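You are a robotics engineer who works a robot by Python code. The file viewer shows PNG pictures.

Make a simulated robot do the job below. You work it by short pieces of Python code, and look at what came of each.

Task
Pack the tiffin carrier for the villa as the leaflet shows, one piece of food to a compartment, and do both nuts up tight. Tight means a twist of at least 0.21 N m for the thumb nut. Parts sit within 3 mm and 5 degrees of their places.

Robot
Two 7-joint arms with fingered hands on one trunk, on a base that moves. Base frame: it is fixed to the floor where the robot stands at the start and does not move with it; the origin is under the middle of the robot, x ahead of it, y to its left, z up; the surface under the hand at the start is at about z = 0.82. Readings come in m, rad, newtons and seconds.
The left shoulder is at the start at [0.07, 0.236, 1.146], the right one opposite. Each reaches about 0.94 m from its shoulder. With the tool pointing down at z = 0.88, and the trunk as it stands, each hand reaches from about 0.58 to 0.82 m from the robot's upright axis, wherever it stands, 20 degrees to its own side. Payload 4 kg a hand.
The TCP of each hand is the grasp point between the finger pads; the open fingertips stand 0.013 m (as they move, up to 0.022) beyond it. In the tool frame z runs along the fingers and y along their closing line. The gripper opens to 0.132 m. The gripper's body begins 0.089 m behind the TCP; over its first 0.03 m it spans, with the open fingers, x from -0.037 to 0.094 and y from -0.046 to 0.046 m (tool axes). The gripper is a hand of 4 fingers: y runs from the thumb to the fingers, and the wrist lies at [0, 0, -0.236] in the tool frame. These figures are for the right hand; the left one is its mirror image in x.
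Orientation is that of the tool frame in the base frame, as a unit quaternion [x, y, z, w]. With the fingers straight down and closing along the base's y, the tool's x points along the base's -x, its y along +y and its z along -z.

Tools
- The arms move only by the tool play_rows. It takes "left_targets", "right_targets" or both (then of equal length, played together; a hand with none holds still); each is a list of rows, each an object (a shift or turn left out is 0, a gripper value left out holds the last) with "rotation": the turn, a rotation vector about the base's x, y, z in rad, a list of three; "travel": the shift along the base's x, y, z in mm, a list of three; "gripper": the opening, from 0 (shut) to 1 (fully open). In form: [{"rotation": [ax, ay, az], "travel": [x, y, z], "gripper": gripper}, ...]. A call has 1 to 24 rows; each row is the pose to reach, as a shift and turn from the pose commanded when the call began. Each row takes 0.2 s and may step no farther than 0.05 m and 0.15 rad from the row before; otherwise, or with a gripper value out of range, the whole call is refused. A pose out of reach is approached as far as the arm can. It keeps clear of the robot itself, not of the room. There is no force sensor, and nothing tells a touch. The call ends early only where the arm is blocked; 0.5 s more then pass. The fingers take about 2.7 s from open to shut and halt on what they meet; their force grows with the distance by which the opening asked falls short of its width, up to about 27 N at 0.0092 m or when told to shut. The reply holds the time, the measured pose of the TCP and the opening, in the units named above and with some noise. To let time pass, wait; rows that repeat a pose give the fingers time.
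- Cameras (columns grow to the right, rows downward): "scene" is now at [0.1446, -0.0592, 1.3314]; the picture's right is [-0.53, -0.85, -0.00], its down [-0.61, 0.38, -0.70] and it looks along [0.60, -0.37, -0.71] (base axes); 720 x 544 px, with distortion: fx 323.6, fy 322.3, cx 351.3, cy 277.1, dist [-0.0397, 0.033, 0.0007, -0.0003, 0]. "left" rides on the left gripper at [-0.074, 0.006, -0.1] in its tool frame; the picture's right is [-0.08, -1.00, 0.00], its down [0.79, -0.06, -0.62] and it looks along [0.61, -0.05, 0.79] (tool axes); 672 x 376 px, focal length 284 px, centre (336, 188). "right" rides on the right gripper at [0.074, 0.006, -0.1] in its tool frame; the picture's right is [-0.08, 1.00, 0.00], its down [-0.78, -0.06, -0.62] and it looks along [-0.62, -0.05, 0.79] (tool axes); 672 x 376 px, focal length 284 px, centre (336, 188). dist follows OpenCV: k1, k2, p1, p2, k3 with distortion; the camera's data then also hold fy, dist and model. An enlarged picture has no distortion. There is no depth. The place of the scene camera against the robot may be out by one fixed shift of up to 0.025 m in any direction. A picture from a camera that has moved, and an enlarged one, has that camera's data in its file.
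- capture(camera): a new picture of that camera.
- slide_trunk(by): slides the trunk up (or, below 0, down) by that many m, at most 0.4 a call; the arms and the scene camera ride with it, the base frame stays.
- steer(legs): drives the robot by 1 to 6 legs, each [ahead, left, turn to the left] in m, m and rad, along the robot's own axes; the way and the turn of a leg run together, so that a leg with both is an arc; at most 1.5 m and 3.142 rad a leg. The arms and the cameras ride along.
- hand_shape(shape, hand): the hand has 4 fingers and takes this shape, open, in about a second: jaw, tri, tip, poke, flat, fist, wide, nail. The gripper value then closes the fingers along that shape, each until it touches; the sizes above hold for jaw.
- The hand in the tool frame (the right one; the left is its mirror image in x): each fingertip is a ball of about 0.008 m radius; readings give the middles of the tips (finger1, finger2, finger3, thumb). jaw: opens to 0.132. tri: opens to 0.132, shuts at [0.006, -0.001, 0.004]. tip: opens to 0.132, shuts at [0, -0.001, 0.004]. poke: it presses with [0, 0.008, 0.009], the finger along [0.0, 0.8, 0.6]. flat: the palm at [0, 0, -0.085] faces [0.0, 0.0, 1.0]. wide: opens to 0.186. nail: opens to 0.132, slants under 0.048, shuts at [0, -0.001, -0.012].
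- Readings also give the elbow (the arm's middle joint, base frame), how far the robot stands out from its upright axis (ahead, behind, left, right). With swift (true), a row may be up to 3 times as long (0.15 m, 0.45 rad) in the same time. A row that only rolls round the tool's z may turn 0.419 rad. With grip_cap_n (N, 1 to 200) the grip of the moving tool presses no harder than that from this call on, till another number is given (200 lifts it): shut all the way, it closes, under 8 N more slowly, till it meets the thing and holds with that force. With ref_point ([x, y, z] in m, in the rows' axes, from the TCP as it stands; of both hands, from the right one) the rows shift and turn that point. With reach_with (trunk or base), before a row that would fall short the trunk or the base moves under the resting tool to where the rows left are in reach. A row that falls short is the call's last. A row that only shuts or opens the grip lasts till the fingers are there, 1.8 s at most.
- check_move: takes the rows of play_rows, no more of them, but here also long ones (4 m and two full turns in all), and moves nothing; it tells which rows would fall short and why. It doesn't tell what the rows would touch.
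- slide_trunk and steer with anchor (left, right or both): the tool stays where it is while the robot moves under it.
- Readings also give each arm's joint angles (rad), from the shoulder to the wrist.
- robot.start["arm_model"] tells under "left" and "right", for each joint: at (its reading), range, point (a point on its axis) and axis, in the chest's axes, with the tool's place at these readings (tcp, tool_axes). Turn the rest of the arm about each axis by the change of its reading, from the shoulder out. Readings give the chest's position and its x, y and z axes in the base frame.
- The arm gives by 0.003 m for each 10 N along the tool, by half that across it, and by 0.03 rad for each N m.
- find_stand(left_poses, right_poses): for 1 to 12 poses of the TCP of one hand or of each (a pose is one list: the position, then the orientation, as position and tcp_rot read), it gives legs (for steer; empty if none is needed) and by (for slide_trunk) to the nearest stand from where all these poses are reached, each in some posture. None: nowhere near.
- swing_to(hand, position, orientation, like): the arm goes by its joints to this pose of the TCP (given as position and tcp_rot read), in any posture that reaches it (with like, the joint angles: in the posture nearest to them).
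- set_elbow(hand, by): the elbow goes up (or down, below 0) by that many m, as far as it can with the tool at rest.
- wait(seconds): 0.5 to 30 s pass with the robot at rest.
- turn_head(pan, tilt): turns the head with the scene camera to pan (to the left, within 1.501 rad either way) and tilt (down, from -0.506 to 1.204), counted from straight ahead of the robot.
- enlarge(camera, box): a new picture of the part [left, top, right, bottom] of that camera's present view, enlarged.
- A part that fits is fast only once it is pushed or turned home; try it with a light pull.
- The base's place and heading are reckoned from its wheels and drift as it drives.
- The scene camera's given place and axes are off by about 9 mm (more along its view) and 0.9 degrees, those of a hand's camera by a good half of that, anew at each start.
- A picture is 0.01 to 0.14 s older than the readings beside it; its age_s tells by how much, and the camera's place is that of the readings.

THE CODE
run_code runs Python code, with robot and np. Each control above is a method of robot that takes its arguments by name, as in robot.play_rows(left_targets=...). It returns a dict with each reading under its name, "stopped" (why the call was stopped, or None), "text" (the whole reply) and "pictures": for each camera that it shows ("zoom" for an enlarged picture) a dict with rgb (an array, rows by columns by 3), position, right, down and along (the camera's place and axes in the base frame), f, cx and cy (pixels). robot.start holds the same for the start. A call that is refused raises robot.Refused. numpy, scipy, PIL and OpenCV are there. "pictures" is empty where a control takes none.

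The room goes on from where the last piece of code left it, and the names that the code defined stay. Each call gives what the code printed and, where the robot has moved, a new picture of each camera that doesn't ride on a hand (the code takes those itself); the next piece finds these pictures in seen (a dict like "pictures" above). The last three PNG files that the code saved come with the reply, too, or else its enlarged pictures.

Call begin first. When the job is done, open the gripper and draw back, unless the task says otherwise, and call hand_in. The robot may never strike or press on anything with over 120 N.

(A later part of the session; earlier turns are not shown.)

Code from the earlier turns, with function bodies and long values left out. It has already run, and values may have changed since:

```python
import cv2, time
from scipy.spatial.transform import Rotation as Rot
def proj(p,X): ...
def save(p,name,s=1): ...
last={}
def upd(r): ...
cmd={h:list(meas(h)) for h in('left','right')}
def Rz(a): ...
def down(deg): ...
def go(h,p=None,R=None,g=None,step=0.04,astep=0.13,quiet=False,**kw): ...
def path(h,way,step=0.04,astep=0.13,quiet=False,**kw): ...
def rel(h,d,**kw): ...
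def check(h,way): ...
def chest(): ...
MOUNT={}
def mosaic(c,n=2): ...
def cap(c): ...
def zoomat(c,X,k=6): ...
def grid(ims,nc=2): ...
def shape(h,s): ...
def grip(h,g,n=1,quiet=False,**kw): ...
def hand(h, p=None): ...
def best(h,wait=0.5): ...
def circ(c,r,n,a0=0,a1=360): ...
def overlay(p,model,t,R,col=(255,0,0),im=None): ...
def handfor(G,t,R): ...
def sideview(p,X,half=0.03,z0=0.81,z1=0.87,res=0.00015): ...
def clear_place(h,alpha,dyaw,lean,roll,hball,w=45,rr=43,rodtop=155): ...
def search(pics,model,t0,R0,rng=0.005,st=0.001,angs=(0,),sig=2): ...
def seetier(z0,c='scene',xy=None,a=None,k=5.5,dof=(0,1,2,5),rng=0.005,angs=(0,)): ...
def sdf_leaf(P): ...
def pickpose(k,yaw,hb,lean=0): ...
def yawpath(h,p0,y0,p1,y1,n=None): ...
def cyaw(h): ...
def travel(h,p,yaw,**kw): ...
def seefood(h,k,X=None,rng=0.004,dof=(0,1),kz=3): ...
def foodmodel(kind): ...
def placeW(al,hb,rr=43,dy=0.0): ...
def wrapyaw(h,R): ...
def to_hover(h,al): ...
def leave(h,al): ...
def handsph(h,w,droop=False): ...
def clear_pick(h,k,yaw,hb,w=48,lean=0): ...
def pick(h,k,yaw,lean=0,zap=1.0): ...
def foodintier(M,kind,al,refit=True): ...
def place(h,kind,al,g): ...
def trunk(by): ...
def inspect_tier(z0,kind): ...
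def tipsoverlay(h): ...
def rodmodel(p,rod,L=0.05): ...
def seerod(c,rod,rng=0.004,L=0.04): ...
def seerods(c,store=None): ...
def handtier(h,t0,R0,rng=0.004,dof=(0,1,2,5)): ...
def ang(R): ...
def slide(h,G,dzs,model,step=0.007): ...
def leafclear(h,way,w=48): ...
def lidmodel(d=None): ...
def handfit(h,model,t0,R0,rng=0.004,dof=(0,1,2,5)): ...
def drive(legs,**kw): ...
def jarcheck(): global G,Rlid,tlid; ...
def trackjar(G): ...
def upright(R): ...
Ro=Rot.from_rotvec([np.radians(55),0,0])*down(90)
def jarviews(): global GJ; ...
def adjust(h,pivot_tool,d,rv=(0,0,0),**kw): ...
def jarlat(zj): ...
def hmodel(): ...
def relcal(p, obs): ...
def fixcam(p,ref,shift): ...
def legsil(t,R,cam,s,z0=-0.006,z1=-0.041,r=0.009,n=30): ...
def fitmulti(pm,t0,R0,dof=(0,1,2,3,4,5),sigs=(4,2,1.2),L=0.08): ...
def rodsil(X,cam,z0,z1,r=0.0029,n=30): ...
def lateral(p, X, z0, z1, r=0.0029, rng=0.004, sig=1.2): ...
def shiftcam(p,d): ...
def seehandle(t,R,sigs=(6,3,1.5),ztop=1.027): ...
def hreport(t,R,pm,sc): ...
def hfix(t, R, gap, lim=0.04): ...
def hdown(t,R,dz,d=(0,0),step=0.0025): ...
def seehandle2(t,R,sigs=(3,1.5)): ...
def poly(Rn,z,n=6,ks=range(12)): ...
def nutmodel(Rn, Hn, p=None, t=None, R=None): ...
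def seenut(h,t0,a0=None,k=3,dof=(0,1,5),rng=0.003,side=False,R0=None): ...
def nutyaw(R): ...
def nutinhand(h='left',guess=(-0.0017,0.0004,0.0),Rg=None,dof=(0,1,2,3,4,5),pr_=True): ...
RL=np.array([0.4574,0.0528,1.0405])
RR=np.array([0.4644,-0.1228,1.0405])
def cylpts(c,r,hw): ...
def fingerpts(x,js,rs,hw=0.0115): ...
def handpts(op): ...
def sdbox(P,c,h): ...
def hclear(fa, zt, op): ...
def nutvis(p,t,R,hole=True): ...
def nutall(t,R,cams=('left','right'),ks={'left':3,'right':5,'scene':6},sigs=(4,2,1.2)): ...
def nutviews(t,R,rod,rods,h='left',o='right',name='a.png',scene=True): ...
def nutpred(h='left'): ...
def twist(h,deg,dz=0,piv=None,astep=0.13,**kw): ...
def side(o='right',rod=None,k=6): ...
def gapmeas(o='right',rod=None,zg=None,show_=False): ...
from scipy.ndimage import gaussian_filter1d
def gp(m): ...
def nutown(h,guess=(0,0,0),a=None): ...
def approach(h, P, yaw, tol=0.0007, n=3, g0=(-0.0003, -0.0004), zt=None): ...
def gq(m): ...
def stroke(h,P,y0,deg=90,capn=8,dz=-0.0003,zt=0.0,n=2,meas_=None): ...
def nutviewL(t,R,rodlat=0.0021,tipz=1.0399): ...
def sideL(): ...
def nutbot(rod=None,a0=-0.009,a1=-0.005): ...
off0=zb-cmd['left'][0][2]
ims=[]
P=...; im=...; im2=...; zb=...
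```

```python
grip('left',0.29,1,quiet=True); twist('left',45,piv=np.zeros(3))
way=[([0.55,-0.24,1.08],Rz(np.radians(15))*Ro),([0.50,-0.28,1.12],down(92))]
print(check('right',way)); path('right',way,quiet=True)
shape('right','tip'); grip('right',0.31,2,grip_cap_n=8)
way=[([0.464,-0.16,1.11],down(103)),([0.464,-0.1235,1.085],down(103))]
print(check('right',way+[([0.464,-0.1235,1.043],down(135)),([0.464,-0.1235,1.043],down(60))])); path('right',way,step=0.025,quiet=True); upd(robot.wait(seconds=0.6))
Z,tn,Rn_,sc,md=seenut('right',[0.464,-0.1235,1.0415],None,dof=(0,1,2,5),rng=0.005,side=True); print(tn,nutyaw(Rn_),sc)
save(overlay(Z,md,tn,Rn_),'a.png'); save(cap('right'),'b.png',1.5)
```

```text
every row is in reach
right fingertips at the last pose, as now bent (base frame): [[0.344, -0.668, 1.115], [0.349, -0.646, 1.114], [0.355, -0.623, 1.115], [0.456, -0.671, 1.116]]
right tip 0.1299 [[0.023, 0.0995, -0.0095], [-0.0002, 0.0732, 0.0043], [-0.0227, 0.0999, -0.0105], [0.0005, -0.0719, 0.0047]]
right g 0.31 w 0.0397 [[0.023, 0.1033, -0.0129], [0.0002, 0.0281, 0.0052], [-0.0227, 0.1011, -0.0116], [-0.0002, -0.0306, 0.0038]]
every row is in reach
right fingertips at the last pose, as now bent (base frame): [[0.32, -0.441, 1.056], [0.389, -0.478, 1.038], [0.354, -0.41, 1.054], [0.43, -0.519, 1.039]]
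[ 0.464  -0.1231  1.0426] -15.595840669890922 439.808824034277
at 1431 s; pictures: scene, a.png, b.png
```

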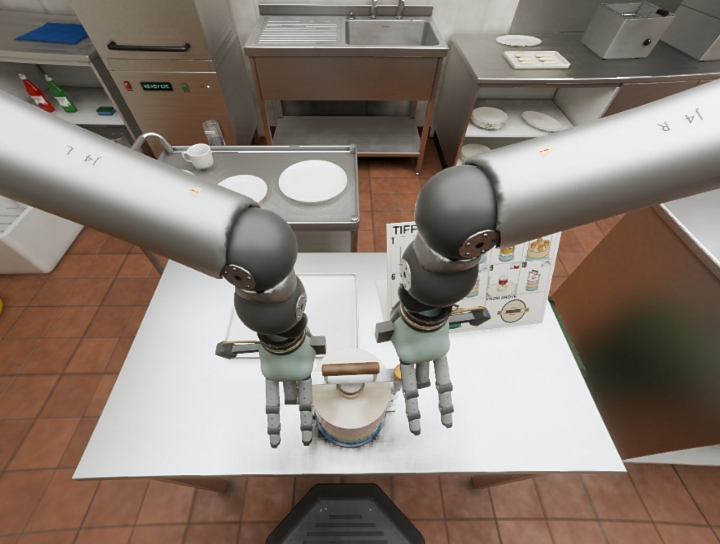

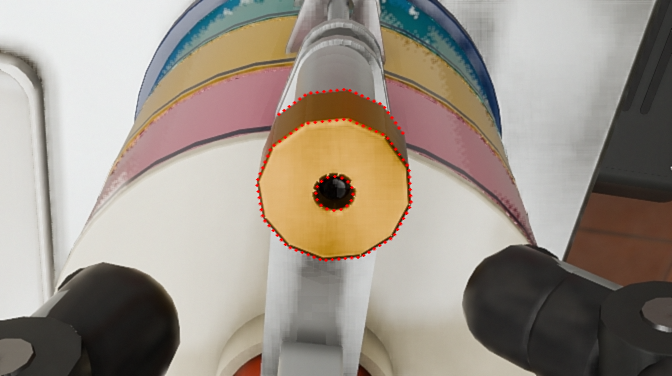

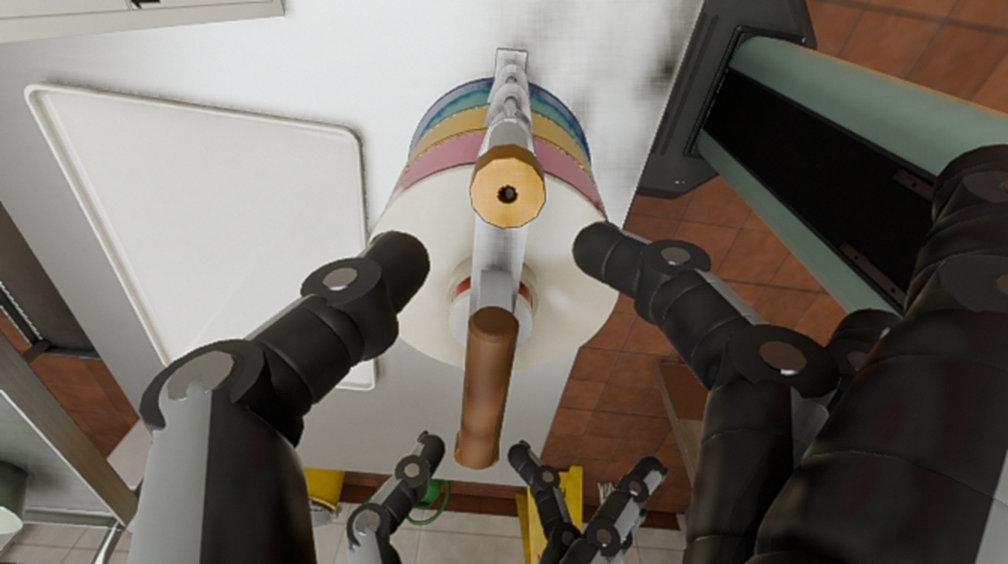

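```python
go('right',[0.464,-0.1231,1.05],down(104.4),step=0.012,quiet=True)
g,ra,im=approach('right',[0.464,-0.1231,1.0415],104.4,zt=-0.001,g0=(0.0002,-0.0004))
def camrot(h,A,B,show_=None):
    # rotation of the hand between pictures A and B from far background (floor), tool-frame rotvec in deg
    ga,gb=[cv2.GaussianBlur(cv2.cvtColor(p['rgb'],cv2.COLOR_RGB2GRAY),(0,0),1.0).astype(np.float32) for p in(A,B)]
    def nrm(x): x=x-cv2.GaussianBlur(x,(0,0),8); return np.clip(x*6+128,0,255).astype(np.uint8)
    ga,gb=nrm(ga),nrm(gb)
    def fl(p):
        x=cv2.GaussianBlur(p['rgb'],(0,0),4).astype(float); return ((x[...,0]>1.35*x[...,1])&(x[...,0]<2.1*x[...,1])&(x[...,1]>1.1*x[...,2])&(x[...,1]<1.65*x[...,2])&(x[...,0]>70)).astype(np.uint8)
    mk=cv2.erode(fl(A)&fl(B),np.ones((21,21),np.uint8))
    pts=cv2.goodFeaturesToTrack(ga,400,0.02,8,mask=mk,blockSize=7)
    if pts is None or len(pts)<8: return None
    q,st,er=cv2.calcOpticalFlowPyrLK(ga,gb,pts,None,winSize=(21,21),maxLevel=2); pts=pts[st[:,0]==1,0]; q=q[st[:,0]==1,0]
    def rays(p,uv): v=np.c_[(uv[:,0]+.5-p['cx'])/p['f'],(uv[:,1]+.5-p['cy'])/p['f'],np.ones(len(uv))]; return v/np.linalg.norm(v,axis=1)[:,None]
    a,b=rays(A,pts),rays(B,q); ok=np.ones(len(a),bool)
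    for i in range(5):
        Q,_=Rot.align_vectors(a[ok],b[ok]); r=np.linalg.norm(Q.apply(b)-a,axis=1); ok=r<max(2.0*np.median(r[ok]),2e-4)
    if show_:
        im=A['rgb'].copy()
        for p_,o in zip(pts,ok): cv2.circle(im,(int(p_[0]),int(p_[1])),3,(0,255,0) if o else (0,0,255),-1)
        save(im,show_)
    return np.round(np.degrees(MOUNT[h][1]@Q.as_rotvec()),3),int(ok.sum()),round(float(np.degrees(np.median(r[ok]))),3)
A=mosaic('left',2)
for k,gv in enumerate((0.33,0.29,0.33,0.29)):
    grip('left',gv,1,quiet=True); upd(robot.wait(seconds=0.5)); B=mosaic('left',2); print(camrot('left',A,B,'a.png' if k==0 else None)); A=B
save(im,'b.png')
```

```text
at yaw 104 nut in tool [ 0.7 -0.3  0. ] rel ang 0.8 sc 387 it 1 cmd [ 462.7 -122.4 1040.1]
(array([-0.005,  0.011,  0.006]), 51, 0.009)
(array([-0.006, -0.001, -0.006]), 53, 0.004)
(array([ 0.002, -0.001,  0.006]), 55, 0.004)
(array([-0.   ,  0.001, -0.003]), 52, 0.006)
at 1440 s; pictures: scene, a.png, b.png
```

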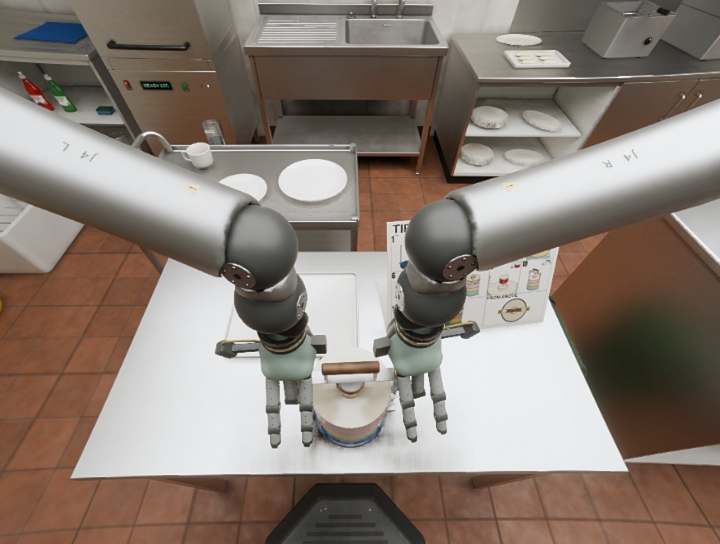

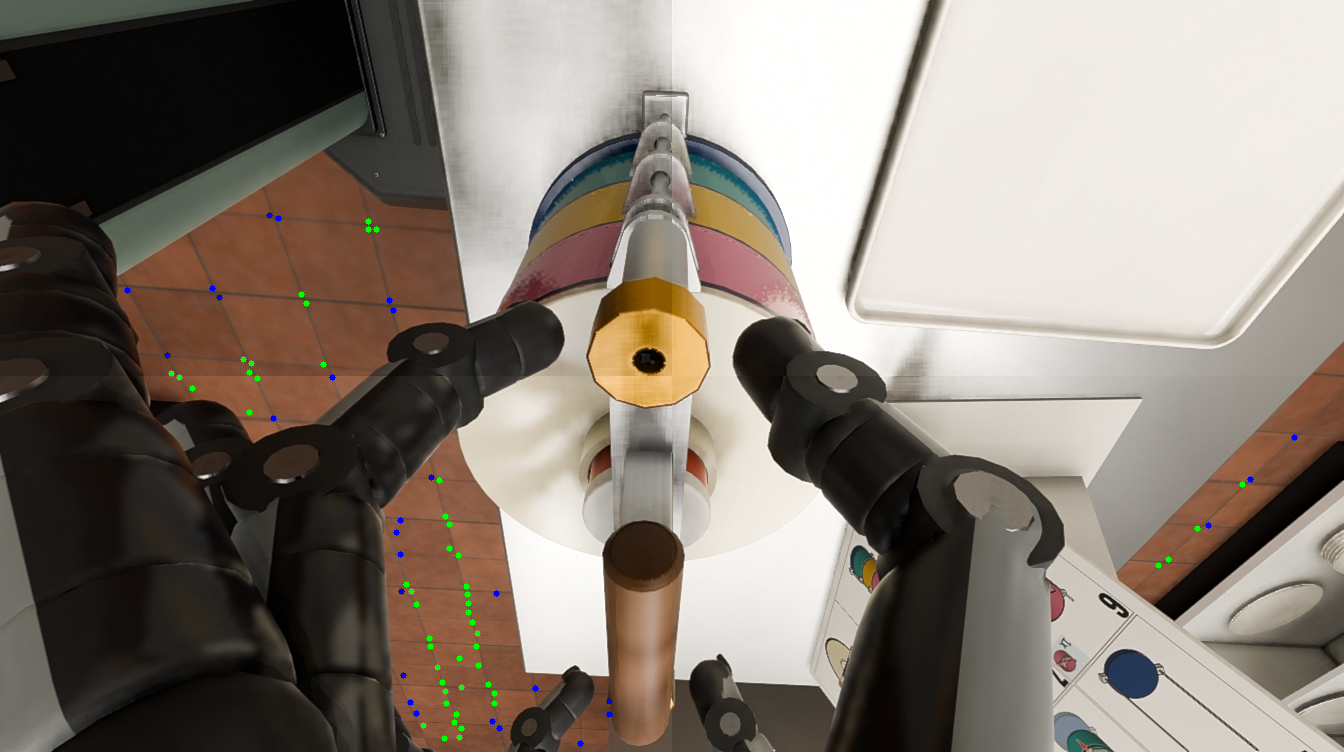

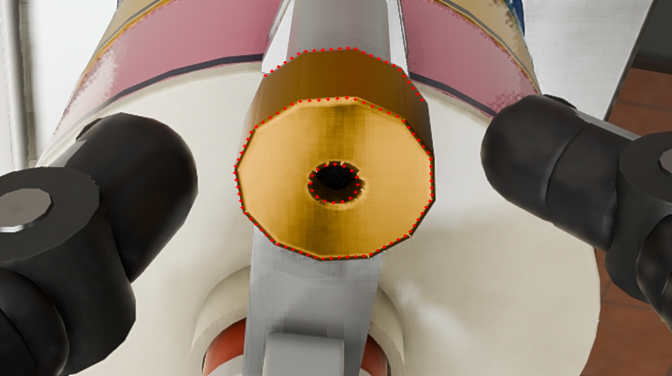

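```python
grip('right',0,1,grip_cap_n=8); upd(robot.wait(seconds=0.5)); print('right',nutown('right')[:2])
P,im,im2=stroke('left',P,135,zt=0.0,dz=-0.00025); print()
def steps(h,degs,piv,stop_slip=4):
    g,ra0,tn,ny,im,sc=nutown(h); slip=0; tot=0; ims=[]
    for d in degs:
        twist(h,-d,piv=piv,astep=0.09); upd(robot.wait(seconds=0.5)); g,ra,tn,ny,im,sc=nutown(h); ds=(ra-ra0+10)%30-10; slip+=ds; ra0=ra; tot+=d; ims.append(im)
        print('  hand turned %d: slip %.1f nut turned %.1f in tool'%(tot,slip,tot-slip),np.round(g*1000,1),'sc %.0f w'%sc,last[h+'_grip_width'],'tips x',[f[0] for f in last[h+'_fingertips']][1::2])
        if slip>stop_slip: break
    return ims,slip,tot
def release(h,g=0.29):
    A=mosaic(h,2); n0=nutown(h); grip(h,g,1,quiet=True); upd(robot.wait(seconds=0.6)); B=mosaic(h,2); r=camrot(h,A,B); n1=nutown(h)
    print('  release: spring',r,'=> torque %.3f N m'%(np.radians(r[0][2])/0.03) if r else None,'rel ang %.1f -> %.1f'%(n0[1],n1[1]),'in tool',np.round(n1[0]*1000,1)); return r,n1
r,n1=release('left')
g,ra,im=approach('left',P,135,zt=0.0); P=cmd['left'][0].copy()
grip('left',0,1,grip_cap_n=8,quiet=True); upd(robot.wait(seconds=0.5))
ims,slip,tot=steps('left',[15]*6,np.array([g[0],-0.0005,0.005]))
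save(grid(ims[-4:]),'a.png')
```

```text
right g 0 w 0.0214 [[0.0223, 0.0924, -0.0037], [0.0003, 0.0186, 0.0049], [-0.0234, 0.0901, -0.0014], [0.0005, -0.0203, 0.0034]]
right (array([0.0001, 0.0002, 0.0007]), np.float64(0.12074052180683736))
  at yaw 135 nut in tool [-0.6 -0.7 -0.5] rel ang -0.8 sc 509 it 0 cmd [ 458.4   51.1 1043.6]
  after: in tool [-0.7 -1.  -0.3] slip -0.2 
  release: spring (array([0.   , 0.038, 0.007]), 143, 0.009) => torque 0.004 N m rel ang -0.9 -> -0.9 in tool [-1.2 -0.8  0.3]
  at yaw 135 nut in tool [-0.2 -0.1 -0.8] rel ang -1.1 sc 495 it 1 cmd [ 459.    51.5 1043.7]
  hand turned 15: slip -0.1 nut turned 15.1 in tool [ 0.1  0.  -0.3] sc 420 w 0.022 tips x [-0.0007, -0.0001]
  hand turned 30: slip -0.4 nut turned 30.4 in tool [ 0.2 -0.5 -0.4] sc 392 w 0.0218 tips x [-0.0007, 0.0006]
  hand turned 45: slip -0.3 nut turned 45.3 in tool [-0.1 -0.5 -0.6] sc 389 w 0.0217 tips x [-0.0007, 0.0006]
  hand turned 60: slip 0.5 nut turned 59.5 in tool [ 0.1 -0.3 -0.2] sc 349 w 0.0216 tips x [-0.0007, 0.0006]
  hand turned 75: slip -0.3 nut turned 75.3 in tool [ 0.2 -0.2 -0.2] sc 393 w 0.0216 tips x [-0.0007, 0.0006]
  hand turned 90: slip -0.1 nut turned 90.1 in tool [-0.1 -0.3 -0.3] sc 390 w 0.0216 tips x [-0.0007, 0.0006]
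at 1468 s; pictures: scene, a.png
```

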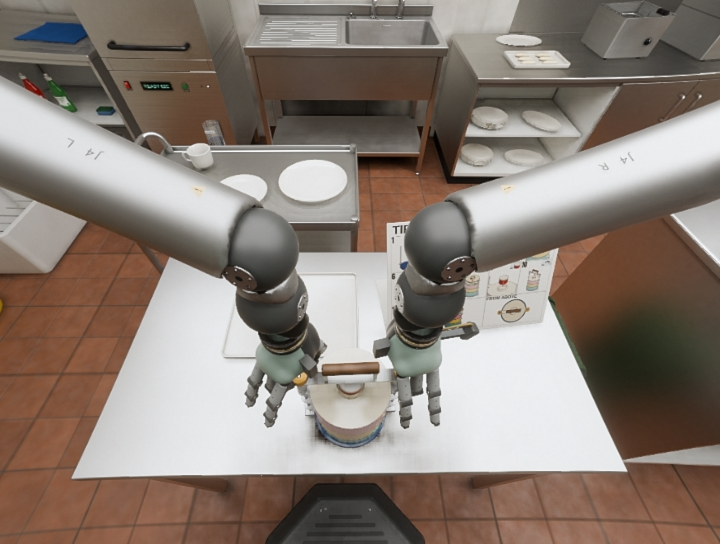

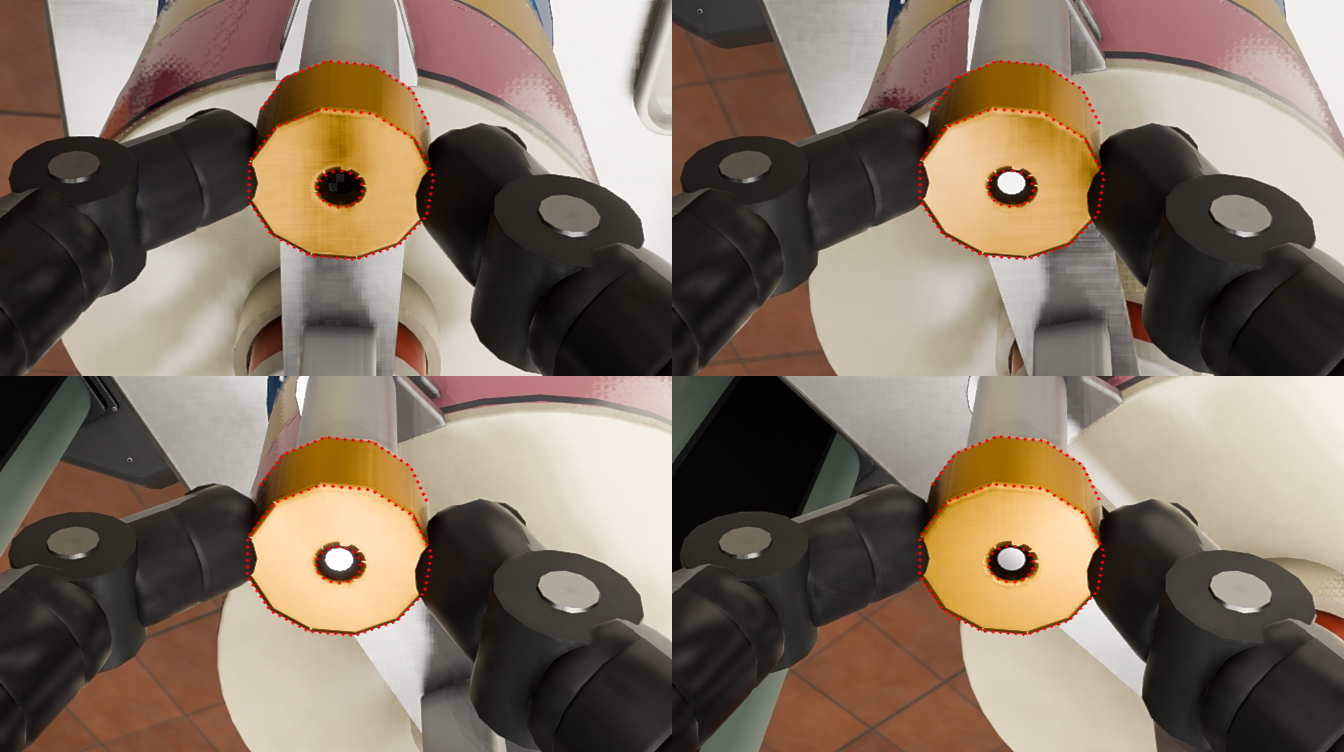

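```python
r,n1=release('left')
g,ra,im=approach('left',P-[0,0,0.0002],135,zt=0.0); P=cmd['left'][0].copy()
grip('left',0,1,grip_cap_n=8,quiet=True); upd(robot.wait(seconds=0.5))
ims,slip,tot=steps('left',[15]*6,np.array([g[0],-0.0005,0.005]))
r,n1=release('left')
save(grid(ims[-4:]),'a.png')
```

```text
release: spring (array([0.044, 0.012, 0.017]), 172, 0.01) => torque 0.010 N m rel ang -0.9 -> -0.7 in tool [-0.2 -0.1 -0.2]
  at yaw 135 nut in tool [-0.1 -0.9 -0.2] rel ang -0.8 sc 491 it 0 cmd [ 459.    51.5 1043.5]
  hand turned 15: slip -0.2 nut turned 15.2 in tool [ 0.1 -0.5  0.5] sc 405 w 0.0198 tips x [-0.0002, 0.0006]
  hand turned 30: slip -0.1 nut turned 30.1 in tool [ 0.  -0.4  0.1] sc 378 w 0.0198 tips x [-0.0002, 0.0006]
  hand turned 45: slip 0.6 nut turned 44.4 in tool [-0.  -0.3 -0.2] sc 409 w 0.0196 tips x [-0.0002, 0.0006]
  hand turned 60: slip 1.0 nut turned 59.0 in tool [ 0.1 -0.4  0.3] sc 353 w 0.0196 tips x [-0.0002, 0.0006]
  hand turned 75: slip 0.5 nut turned 74.5 in tool [ 0.2 -0.3  0.3] sc 390 w 0.0196 tips x [-0.0002, 0.0006]
  hand turned 90: slip 1.1 nut turned 88.9 in tool [ 0.  -0.3  0.1] sc 376 w 0.0196 tips x [-0.0002, 0.0006]
  release: spring (array([ 0.034, -0.006,  0.068]), 224, 0.011) => torque 0.040 N m rel ang 0.2 -> -0.2 in tool [-0.   0.   0.1]
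at 1486 s; pictures: scene, a.png
```

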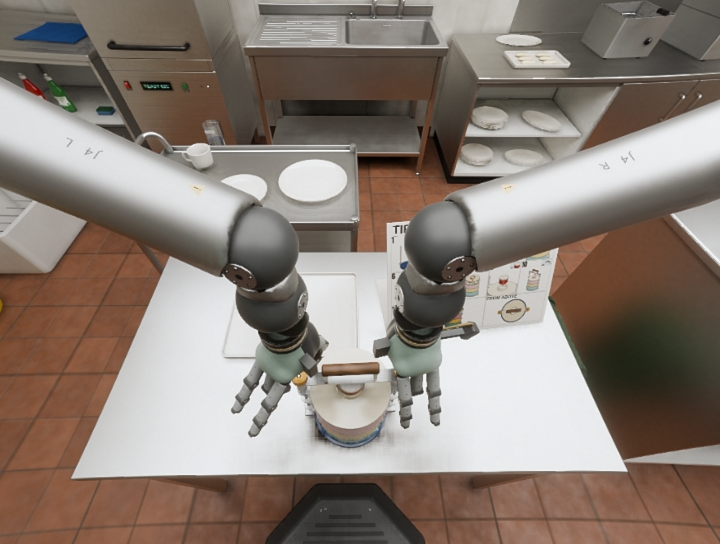

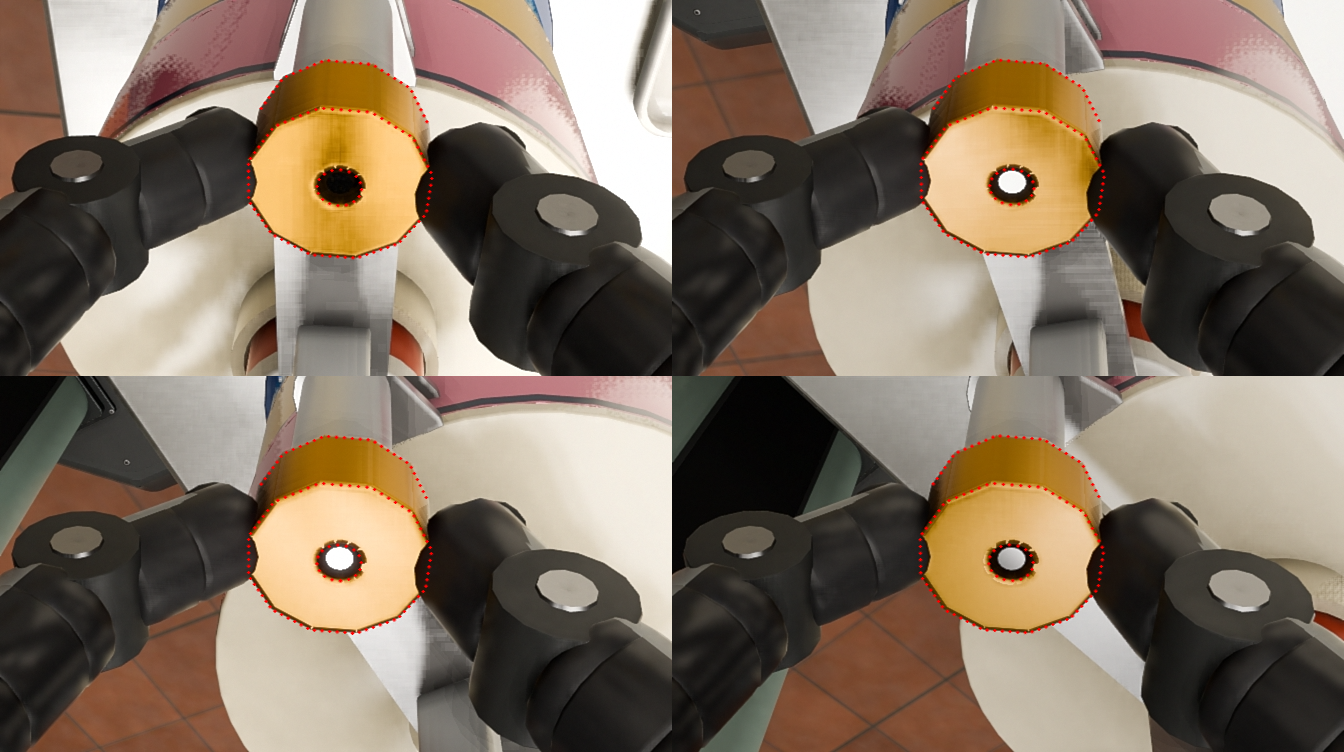

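```python
def steady(h,P,yaw):
    g,ra,im=approach(h,P,yaw,zt=0.0,g0=(-0.0003 if h=='left' else 0.0002,-0.0004)); grip(h,0,1,grip_cap_n=8,quiet=True); upd(robot.wait(seconds=0.5)); return cmd[h][0].copy()
def tstroke(h,P,y0,degs,capn,stop_slip=4,zt=0.0):
    g,ra,im=approach(h,P,y0,zt=zt,g0=(-0.0003 if h=='left' else 0.0002,-0.0004)); P=cmd[h][0].copy()
    grip(h,0,1,grip_cap_n=8,quiet=True)
    if capn!=8: grip(h,0,1,grip_cap_n=capn,quiet=True)
    upd(robot.wait(seconds=0.5))
    ims,slip,tot=steps(h,degs,np.array([g[0],-0.0005,0.005]),stop_slip); r,n1=release(h); return P,ims,r,n1
PL=steady('left',P,104.8)
grip('right',0.29,1,quiet=True); PR=cmd['right'][0].copy()
for k in range(3):
    PR,ims,r,n1=tstroke('right',PR,134.5,[30]*3,8)
    if r is None or abs(r[0][2])>0.05: break
save(grid(ims[-4:]),'a.png')
```

```text
at yaw 105 nut in tool [-0.4  0.1  0.8] rel ang -0.2 sc 420 it 0 cmd [ 459.    51.5 1043.5]
  at yaw 134 nut in tool [ 0.  -0.1  0. ] rel ang 0.4 sc 395 it 2 cmd [ 462.7 -124.2 1041.1]
  hand turned 30: slip 1.9 nut turned 28.1 in tool [-0.1 -0.1  0.1] sc 316 w 0.0215 tips x [-0.0002, -0.0005]
  hand turned 60: slip 0.6 nut turned 59.4 in tool [-0.6 -0.2  0.5] sc 383 w 0.0216 tips x [-0.0002, 0.0006]
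  hand turned 90: slip 0.5 nut turned 89.5 in tool [-0.2  0.6  0.6] sc 397 w 0.02 tips x [-0.0002, 0.0009]
  release: spring (array([ 0.053, -0.017,  0.023]), 136, 0.016) => torque 0.013 N m rel ang 0.8 -> 0.2 in tool [0.1 0.7 0.7]
  at yaw 134 nut in tool [-0.  -0.6  0.3] rel ang 0.1 sc 419 it 0 cmd [ 462.7 -124.2 1041.1]
  hand turned 30: slip 1.0 nut turned 29.0 in tool [-0.1 -0.3  0.2] sc 327 w 0.0225 tips x [0.0005, -0.0001]
  hand turned 60: slip 0.3 nut turned 59.7 in tool [-0.2 -0.1  0.7] sc 378 w 0.0225 tips x [0.0005, -0.0001]
  hand turned 90: slip 0.4 nut turned 89.6 in tool [-0.1  0.3  0.6] sc 381 w 0.0223 tips x [-0.0001, -0.0002]
  release: spring (array([ 0.105, -0.055, -0.131]), 161, 0.015) => torque -0.076 N m rel ang 0.1 -> -0.3 in tool [0.5 1.  0.8]
at 1522 s; pictures: scene, a.png
```

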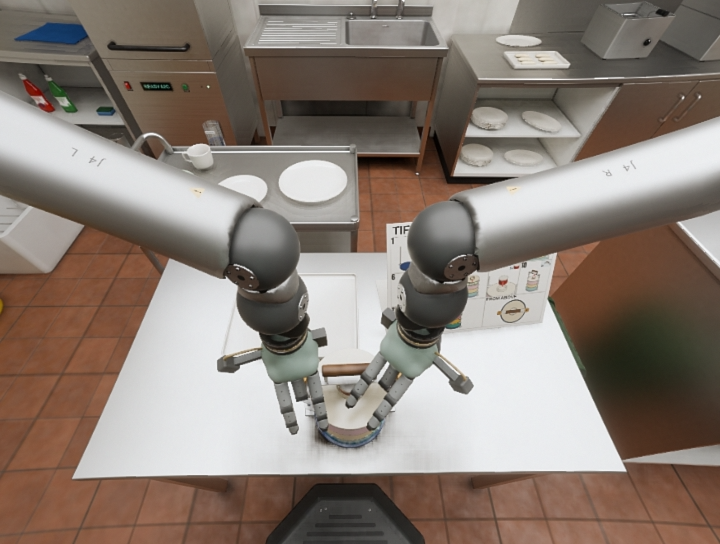

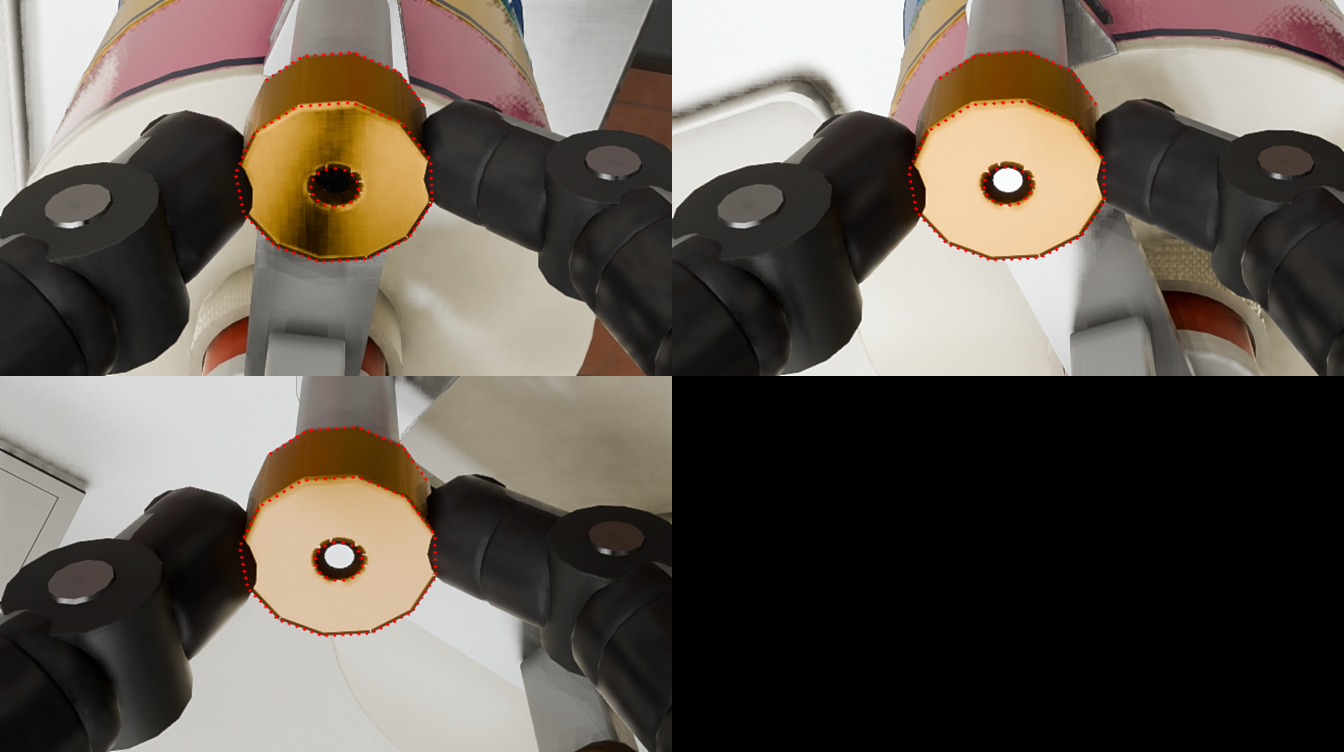

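```python
A=mosaic('right',2); grip('right',0,1,grip_cap_n=8,quiet=True); upd(robot.wait(seconds=0.6)); B=mosaic('right',2); print('close',camrot('right',A,B,'a.png'))
grip('right',0.29,1,quiet=True); upd(robot.wait(seconds=0.6)); C=mosaic('right',2); print('open',camrot('right',B,C),'net',camrot('right',A,C))
save(zoomat('scene',[0.44,-0.05,1.06],4),'b.png',1.4); print(last['right_fingertips'],chest()[0])
```

```text
close (array([-0.046,  0.01 , -0.052]), 154, 0.016)
open (array([ 0.047, -0.016,  0.034]), 175, 0.014) net (array([-0.004,  0.011,  0.011]), 172, 0.01)
[[0.0231, 0.1027, -0.0111], [0.0004, 0.0267, 0.0051], [-0.023, 0.1019, -0.0117], [0.0011, -0.0286, 0.0031]] [ 0.1016 -0.0193  1.4097]
at 1526 s; pictures: scene, a.png, b.png
```

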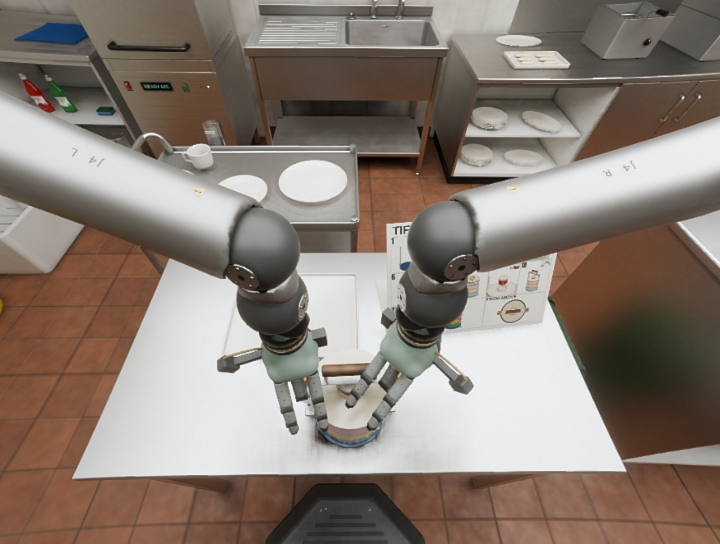

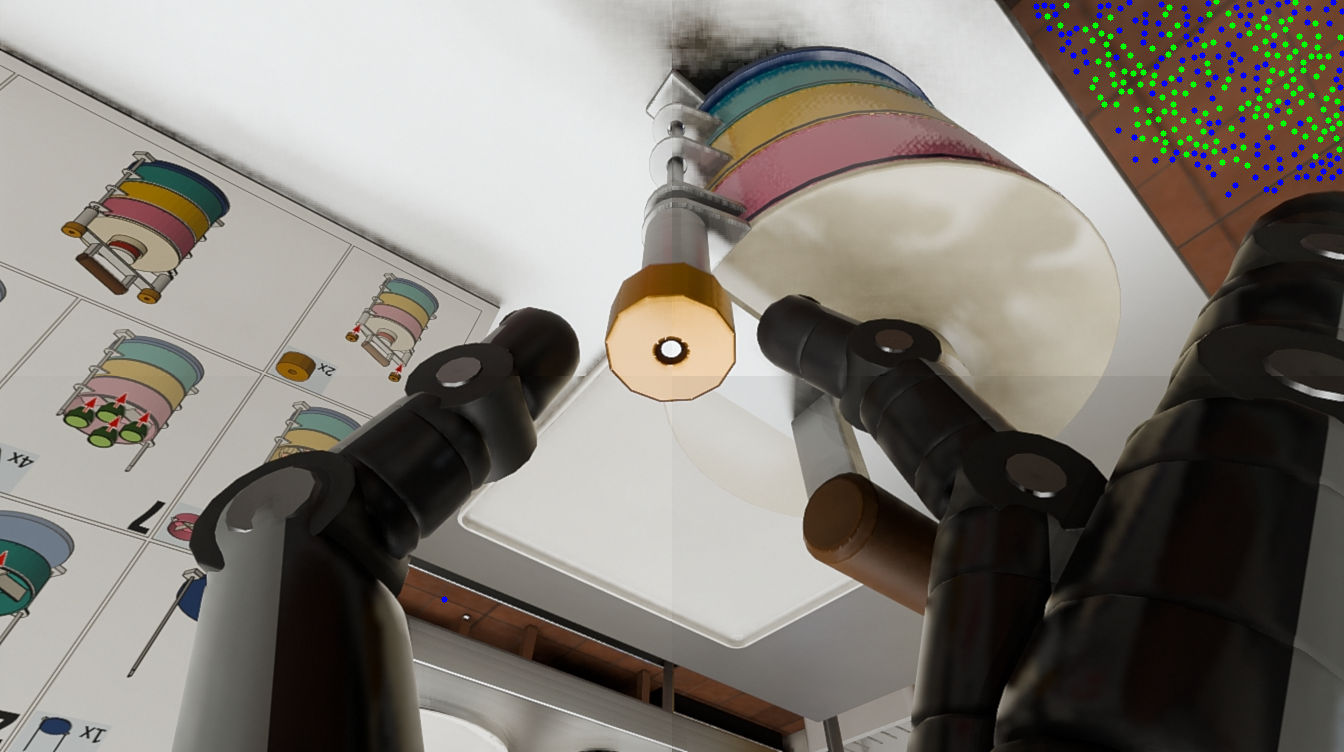

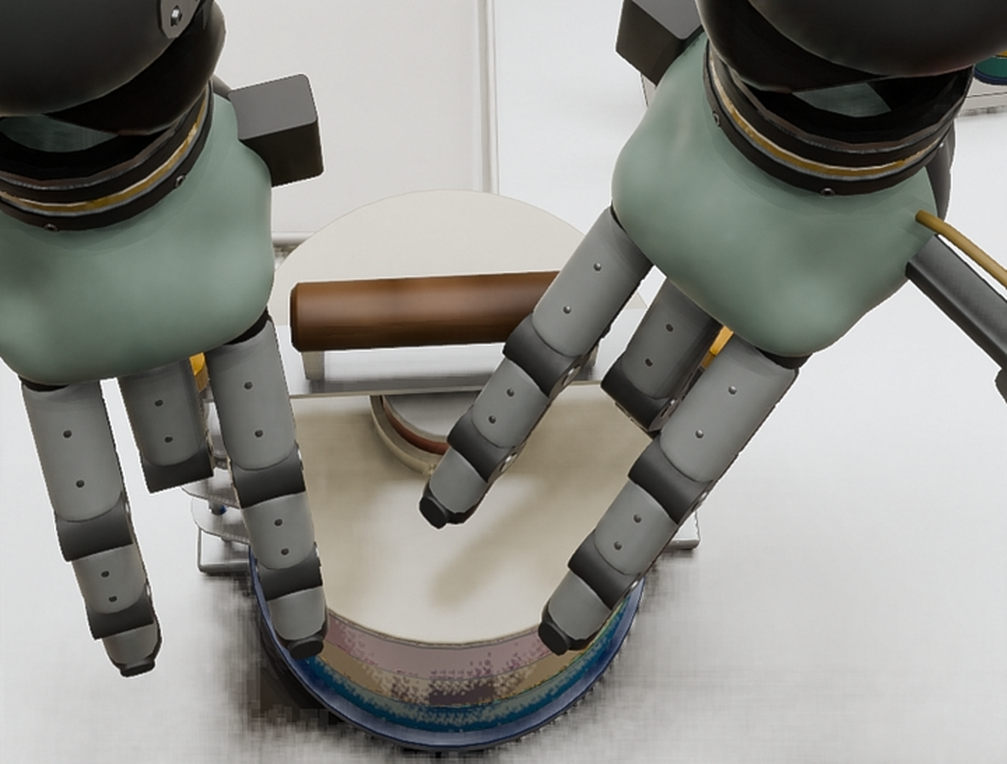

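```python
def camrot(h,A,B,show_=None):
    o='right' if h=='left' else 'left'
    ga,gb=[cv2.GaussianBlur(cv2.cvtColor(p['rgb'],cv2.COLOR_RGB2GRAY).astype(np.float32),(0,0),1.2) for p in(A,B)]
    def nrm(x): m=cv2.GaussianBlur(x,(0,0),8); return np.clip((x-m)/(m+25)*350+128,0,255).astype(np.uint8)
    na,nb=nrm(ga),nrm(gb); H,W=na.shape; mk=np.ones((H,W),np.uint8); th,Rh=hand(h,A)
    def blot(P,grow=14):
        P=P[(P-A['position'])@A['along']>0.012]
        if len(P)<3: return
        uv=np.clip(proj(A,P),-3000,3000).astype(np.int32); hull=cv2.convexHull(uv); cv2.fillConvexPoly(mk,hull,0); cv2.polylines(mk,[hull],True,0,grow*2)
    for d in(0,0.008):
        for x,js in((0,[(0.019+d,0.005),(0.035+d,-0.015),(0.047+d,-0.049),(0.035,-0.095)]),(0,[(-0.021-d,0.0035),(-0.030-d,-0.017),(-0.049-d,-0.046),(-0.03,-0.095)]))+tuple((x,j) for x in(-0.023,0.023) for j in([(0.102,-0.011),(0.085,-0.031),(0.062,-0.060),(0.03,-0.095)],[(0.077,0.003),(0.070,-0.022),(0.054,-0.055),(0.03,-0.095)])):
            for k in range(3): blot(th+Rh.apply(fingerpts(x,js[k:k+2],[0.011,0.012],0.013)),20)
    C=(RL+RR)/2; blot(np.r_[circ([C[0],C[1],0.82],0.085,24)[0],circ([C[0],C[1],0.99],0.08,24)[0]]); blot(np.array([r+[dx,dy,0]-[0,0,r[2]-z] for r in(RL,RR) for dx in(-.022,.022) for dy in(-.02,.02) for z in(0.82,1.075)]))
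    po,Ro_=cmd[o]; blot(po+Ro_.apply([[x,y,z] for x in(-0.05,0.05) for y in(-0.07,0.115) for z in(0.02,-0.25)]))
    mk[H//2-10:H//2+10]=0; mk[:,W//2-10:W//2+10]=0; mk[:12]=0; mk[-12:]=0; mk[:,:12]=0; mk[:,-12:]=0
    ev=cv2.cornerMinEigenVal(na,9); mk&=(ev>0.0012).astype(np.uint8)
    pts=cv2.goodFeaturesToTrack(na,600,0.003,10,mask=mk,blockSize=9)
    q,st,er=cv2.calcOpticalFlowPyrLK(na,nb,pts,None,winSize=(19,19),maxLevel=2,criteria=(3,40,0.002)); pts=pts[st[:,0]==1,0]; q=q[st[:,0]==1,0]
    Mc=np.c_[A['right'],A['down'],A['along']]
    def rays(p,uv): v=np.c_[(uv[:,0]+.5-p['cx'])/p['f'],(uv[:,1]+.5-p['cy'])/p['f'],np.ones(len(uv))]; return v/np.linalg.norm(v,axis=1)[:,None]
    a,b=rays(A,pts),rays(B,q); D=a@Mc.T; O=A['position']; dep=np.where(D[:,2]<-0.3,O[2]/np.maximum(-D[:,2],0.3),2.5)
    s=(O[2]-0.822)/np.maximum(-D[:,2],1e-3); X=O+D*s[:,None]; ont=(X[:,0]>0.33)&(X[:,0]<0.925)&(X[:,1]>-0.595)&(X[:,1]<0.525); dep[ont]=s[ont]
    ss=np.arange(0.15,0.7,0.006); sd=sdf_leaf(((O+D[:,None]*ss[None,:,None])*1000).reshape(-1,3)).reshape(len(D),-1); hit=(sd<6).any(1); dep[hit]=np.minimum(dep[hit],ss[(sd<6).argmax(1)][hit])
    J=np.zeros((len(a),3,6))
    for i,v in enumerate(a): J[i,:,:3]=np.array([[0,-v[2],v[1]],[v[2],0,-v[0]],[-v[1],v[0],0]]); J[i,:,3:]=-(np.eye(3)-np.outer(v,v))/dep[i]
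    y=b-a; w=np.ones(len(a))
    for it in range(15):
        Jw=(J*w[:,None,None]).reshape(-1,6); N=Jw.T@Jw+np.diag([0,0,0,1,1,1])*0.05; x=np.linalg.solve(N,Jw.T@(y*w[:,None]).ravel()); r=np.linalg.norm(y-J@x,axis=1); sg=np.median(r); w=1/np.sqrt(1+(r/(1.5*sg))**2)**2
    Rm=MOUNT[h][1]; cov=np.linalg.inv(N)*(sg/1.18)**2; sz=np.sqrt((Rm@cov[:3,:3]@Rm.T)[2,2]); rv=Rm@x[:3]; tt=Rm@x[3:]-np.cross(rv,MOUNT[h][0])
    if show_:
        im=A['rgb'].copy()
        for p_,ww in zip(pts,w): cv2.circle(im,(int(p_[0]),int(p_[1])),3,(0,255,0) if ww>0.4 else (0,0,255),-1)
        save(im,show_)
    return np.round(np.degrees(rv),3),'sd %.3f'%np.degrees(sz),'shift mm',np.round(tt*1000,2),len(a)
print('close',camrot('right',A,B,'a.png')); print('open',camrot('right',B,C)); print('net',camrot('right',A,C))
```

```text
close (array([-0.06 ,  0.021, -0.042]), 'sd 0.002', 'shift mm', array([-0.04,  0.39,  0.25]), 126)
open (array([ 0.065, -0.028,  0.033]), 'sd 0.002', 'shift mm', array([ 0.08, -0.37, -0.26]), 119)
net (array([ 0.002, -0.001, -0.003]), 'sd 0.001', 'shift mm', array([-0.01,  0.  , -0.02]), 126)
at 1526 s; pictures: a.png
```

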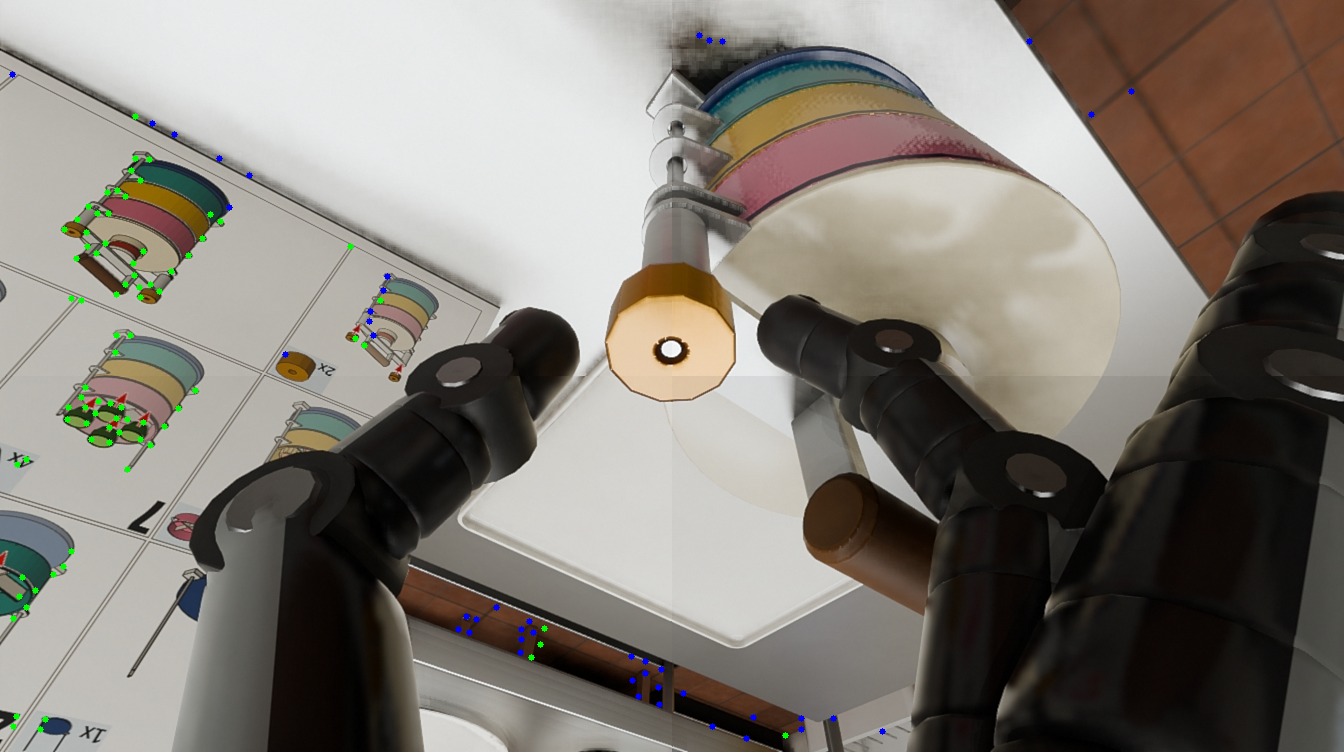

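```python
def release(h,g=0.29):
    A=mosaic(h,2); n0=nutown(h); grip(h,g,1,quiet=True); upd(robot.wait(seconds=0.6)); B=mosaic(h,2); r=camrot(h,A,B); n1=nutown(h)
    print('  release: spring',*r,'=> torque %.3f N m'%(np.radians(r[0][2])/0.03),'rel ang %.1f -> %.1f'%(n0[1],n1[1]),'flats at %.1f'%(n1[3]%30),'in tool',np.round(n1[0]*1000,1)); return r,n1
def nip(h,deg=30,capn=200,parts=2):
    # regrip on the flats where the hand stands, twist, release and gauge
    g,ra,im=approach(h,cmd[h][0],cyaw(h),zt=-0.0005,g0=(-0.0003 if h=='left' else 0.0002,-0.0003),tol=0.0008)
    grip(h,0,1,grip_cap_n=8,quiet=True); grip(h,0,2,grip_cap_n=capn,quiet=True); upd(robot.wait(seconds=0.5))
    ims,slip,tot=steps(h,[deg/parts]*parts,np.array([g[0],-0.0003,0.005]),8); r,n1=release(h); return ims,slip,r,n1
approach('right',PR,134.2,zt=-0.0005,n=0); allims=[]
for k in range(3):
    ims,slip,r,n1=nip('right'); allims+=ims[-1:]
    if slip>4 or r[0][2]>0.25: break
save(grid(allims),'a.png')
```

```text
at yaw 134 nut in tool [ 0.1 -0.6  0.7] rel ang -0.0 sc 385 it 0 cmd [ 462.7 -124.2 1041.1]
  at yaw 134 nut in tool [ 0.  -0.6  0.7] rel ang 0.4 sc 406 it 0 cmd [ 462.7 -124.2 1041.1]
  hand turned 15: slip 1.2 nut turned 13.8 in tool [-0.  -0.7  0.2] sc 317 w 0.0208 tips x [-0.0003, -0.0008]
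  hand turned 30: slip -0.4 nut turned 30.4 in tool [-0.1 -0.4  0.2] sc 342 w 0.0208 tips x [-0.0003, -0.0008]
  release: spring [0.148 0.022 0.058] sd 0.007 shift mm [ 0.11  0.51 -1.33] 36 => torque 0.034 N m rel ang -2.0 -> -1.6 flats at 12.6 in tool [-0.  -0.8  0.8]
  at yaw 104 nut in tool [ 0.7 -0.4 -0. ] rel ang -1.5 sc 441 it 1 cmd [ 463.1 -123.7 1040.2]
  hand turned 15: slip 0.3 nut turned 14.7 in tool [ 0.  -0.5 -0.2] sc 357 w 0.0219 tips x [-0.0008, 0.0001]
  hand turned 30: slip 0.2 nut turned 29.8 in tool [ 0.  -0.5 -0.3] sc 357 w 0.0219 tips x [-0.0008, 0.0001]
  release: spring [0.103 0.004 0.045] sd 0.001 shift mm [ 0.14 -0.33 -0.28] 123 => torque 0.026 N m rel ang -2.4 -> -1.9 flats at 12.2 in tool [-0.3 -0.4  0.3]
  at yaw 74 nut in tool [-0.3 -0.4  0.4] rel ang -1.8 sc 447 it 0 cmd [ 463.5 -123.6 1040.2]
  hand turned 15: slip -1.0 nut turned 16.0 in tool [-0.1  0.4 -0.6] sc 404 w 0.0221 tips x [0.0003, 0.0]
  hand turned 30: slip -0.5 nut turned 30.5 in tool [-0.   0.4 -0.3] sc 421 w 0.0221 tips x [0.0003, 0.0]
  release: spring [ 0.142 -0.017  0.095] sd 0.002 shift mm [-0.08 -0.16 -1.05] 119 => torque 0.055 N m rel ang -2.5 -> -1.9 flats at 12.4 in tool [0.1 0.6 0.8]
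at 1557 s; pictures: scene, a.png
```

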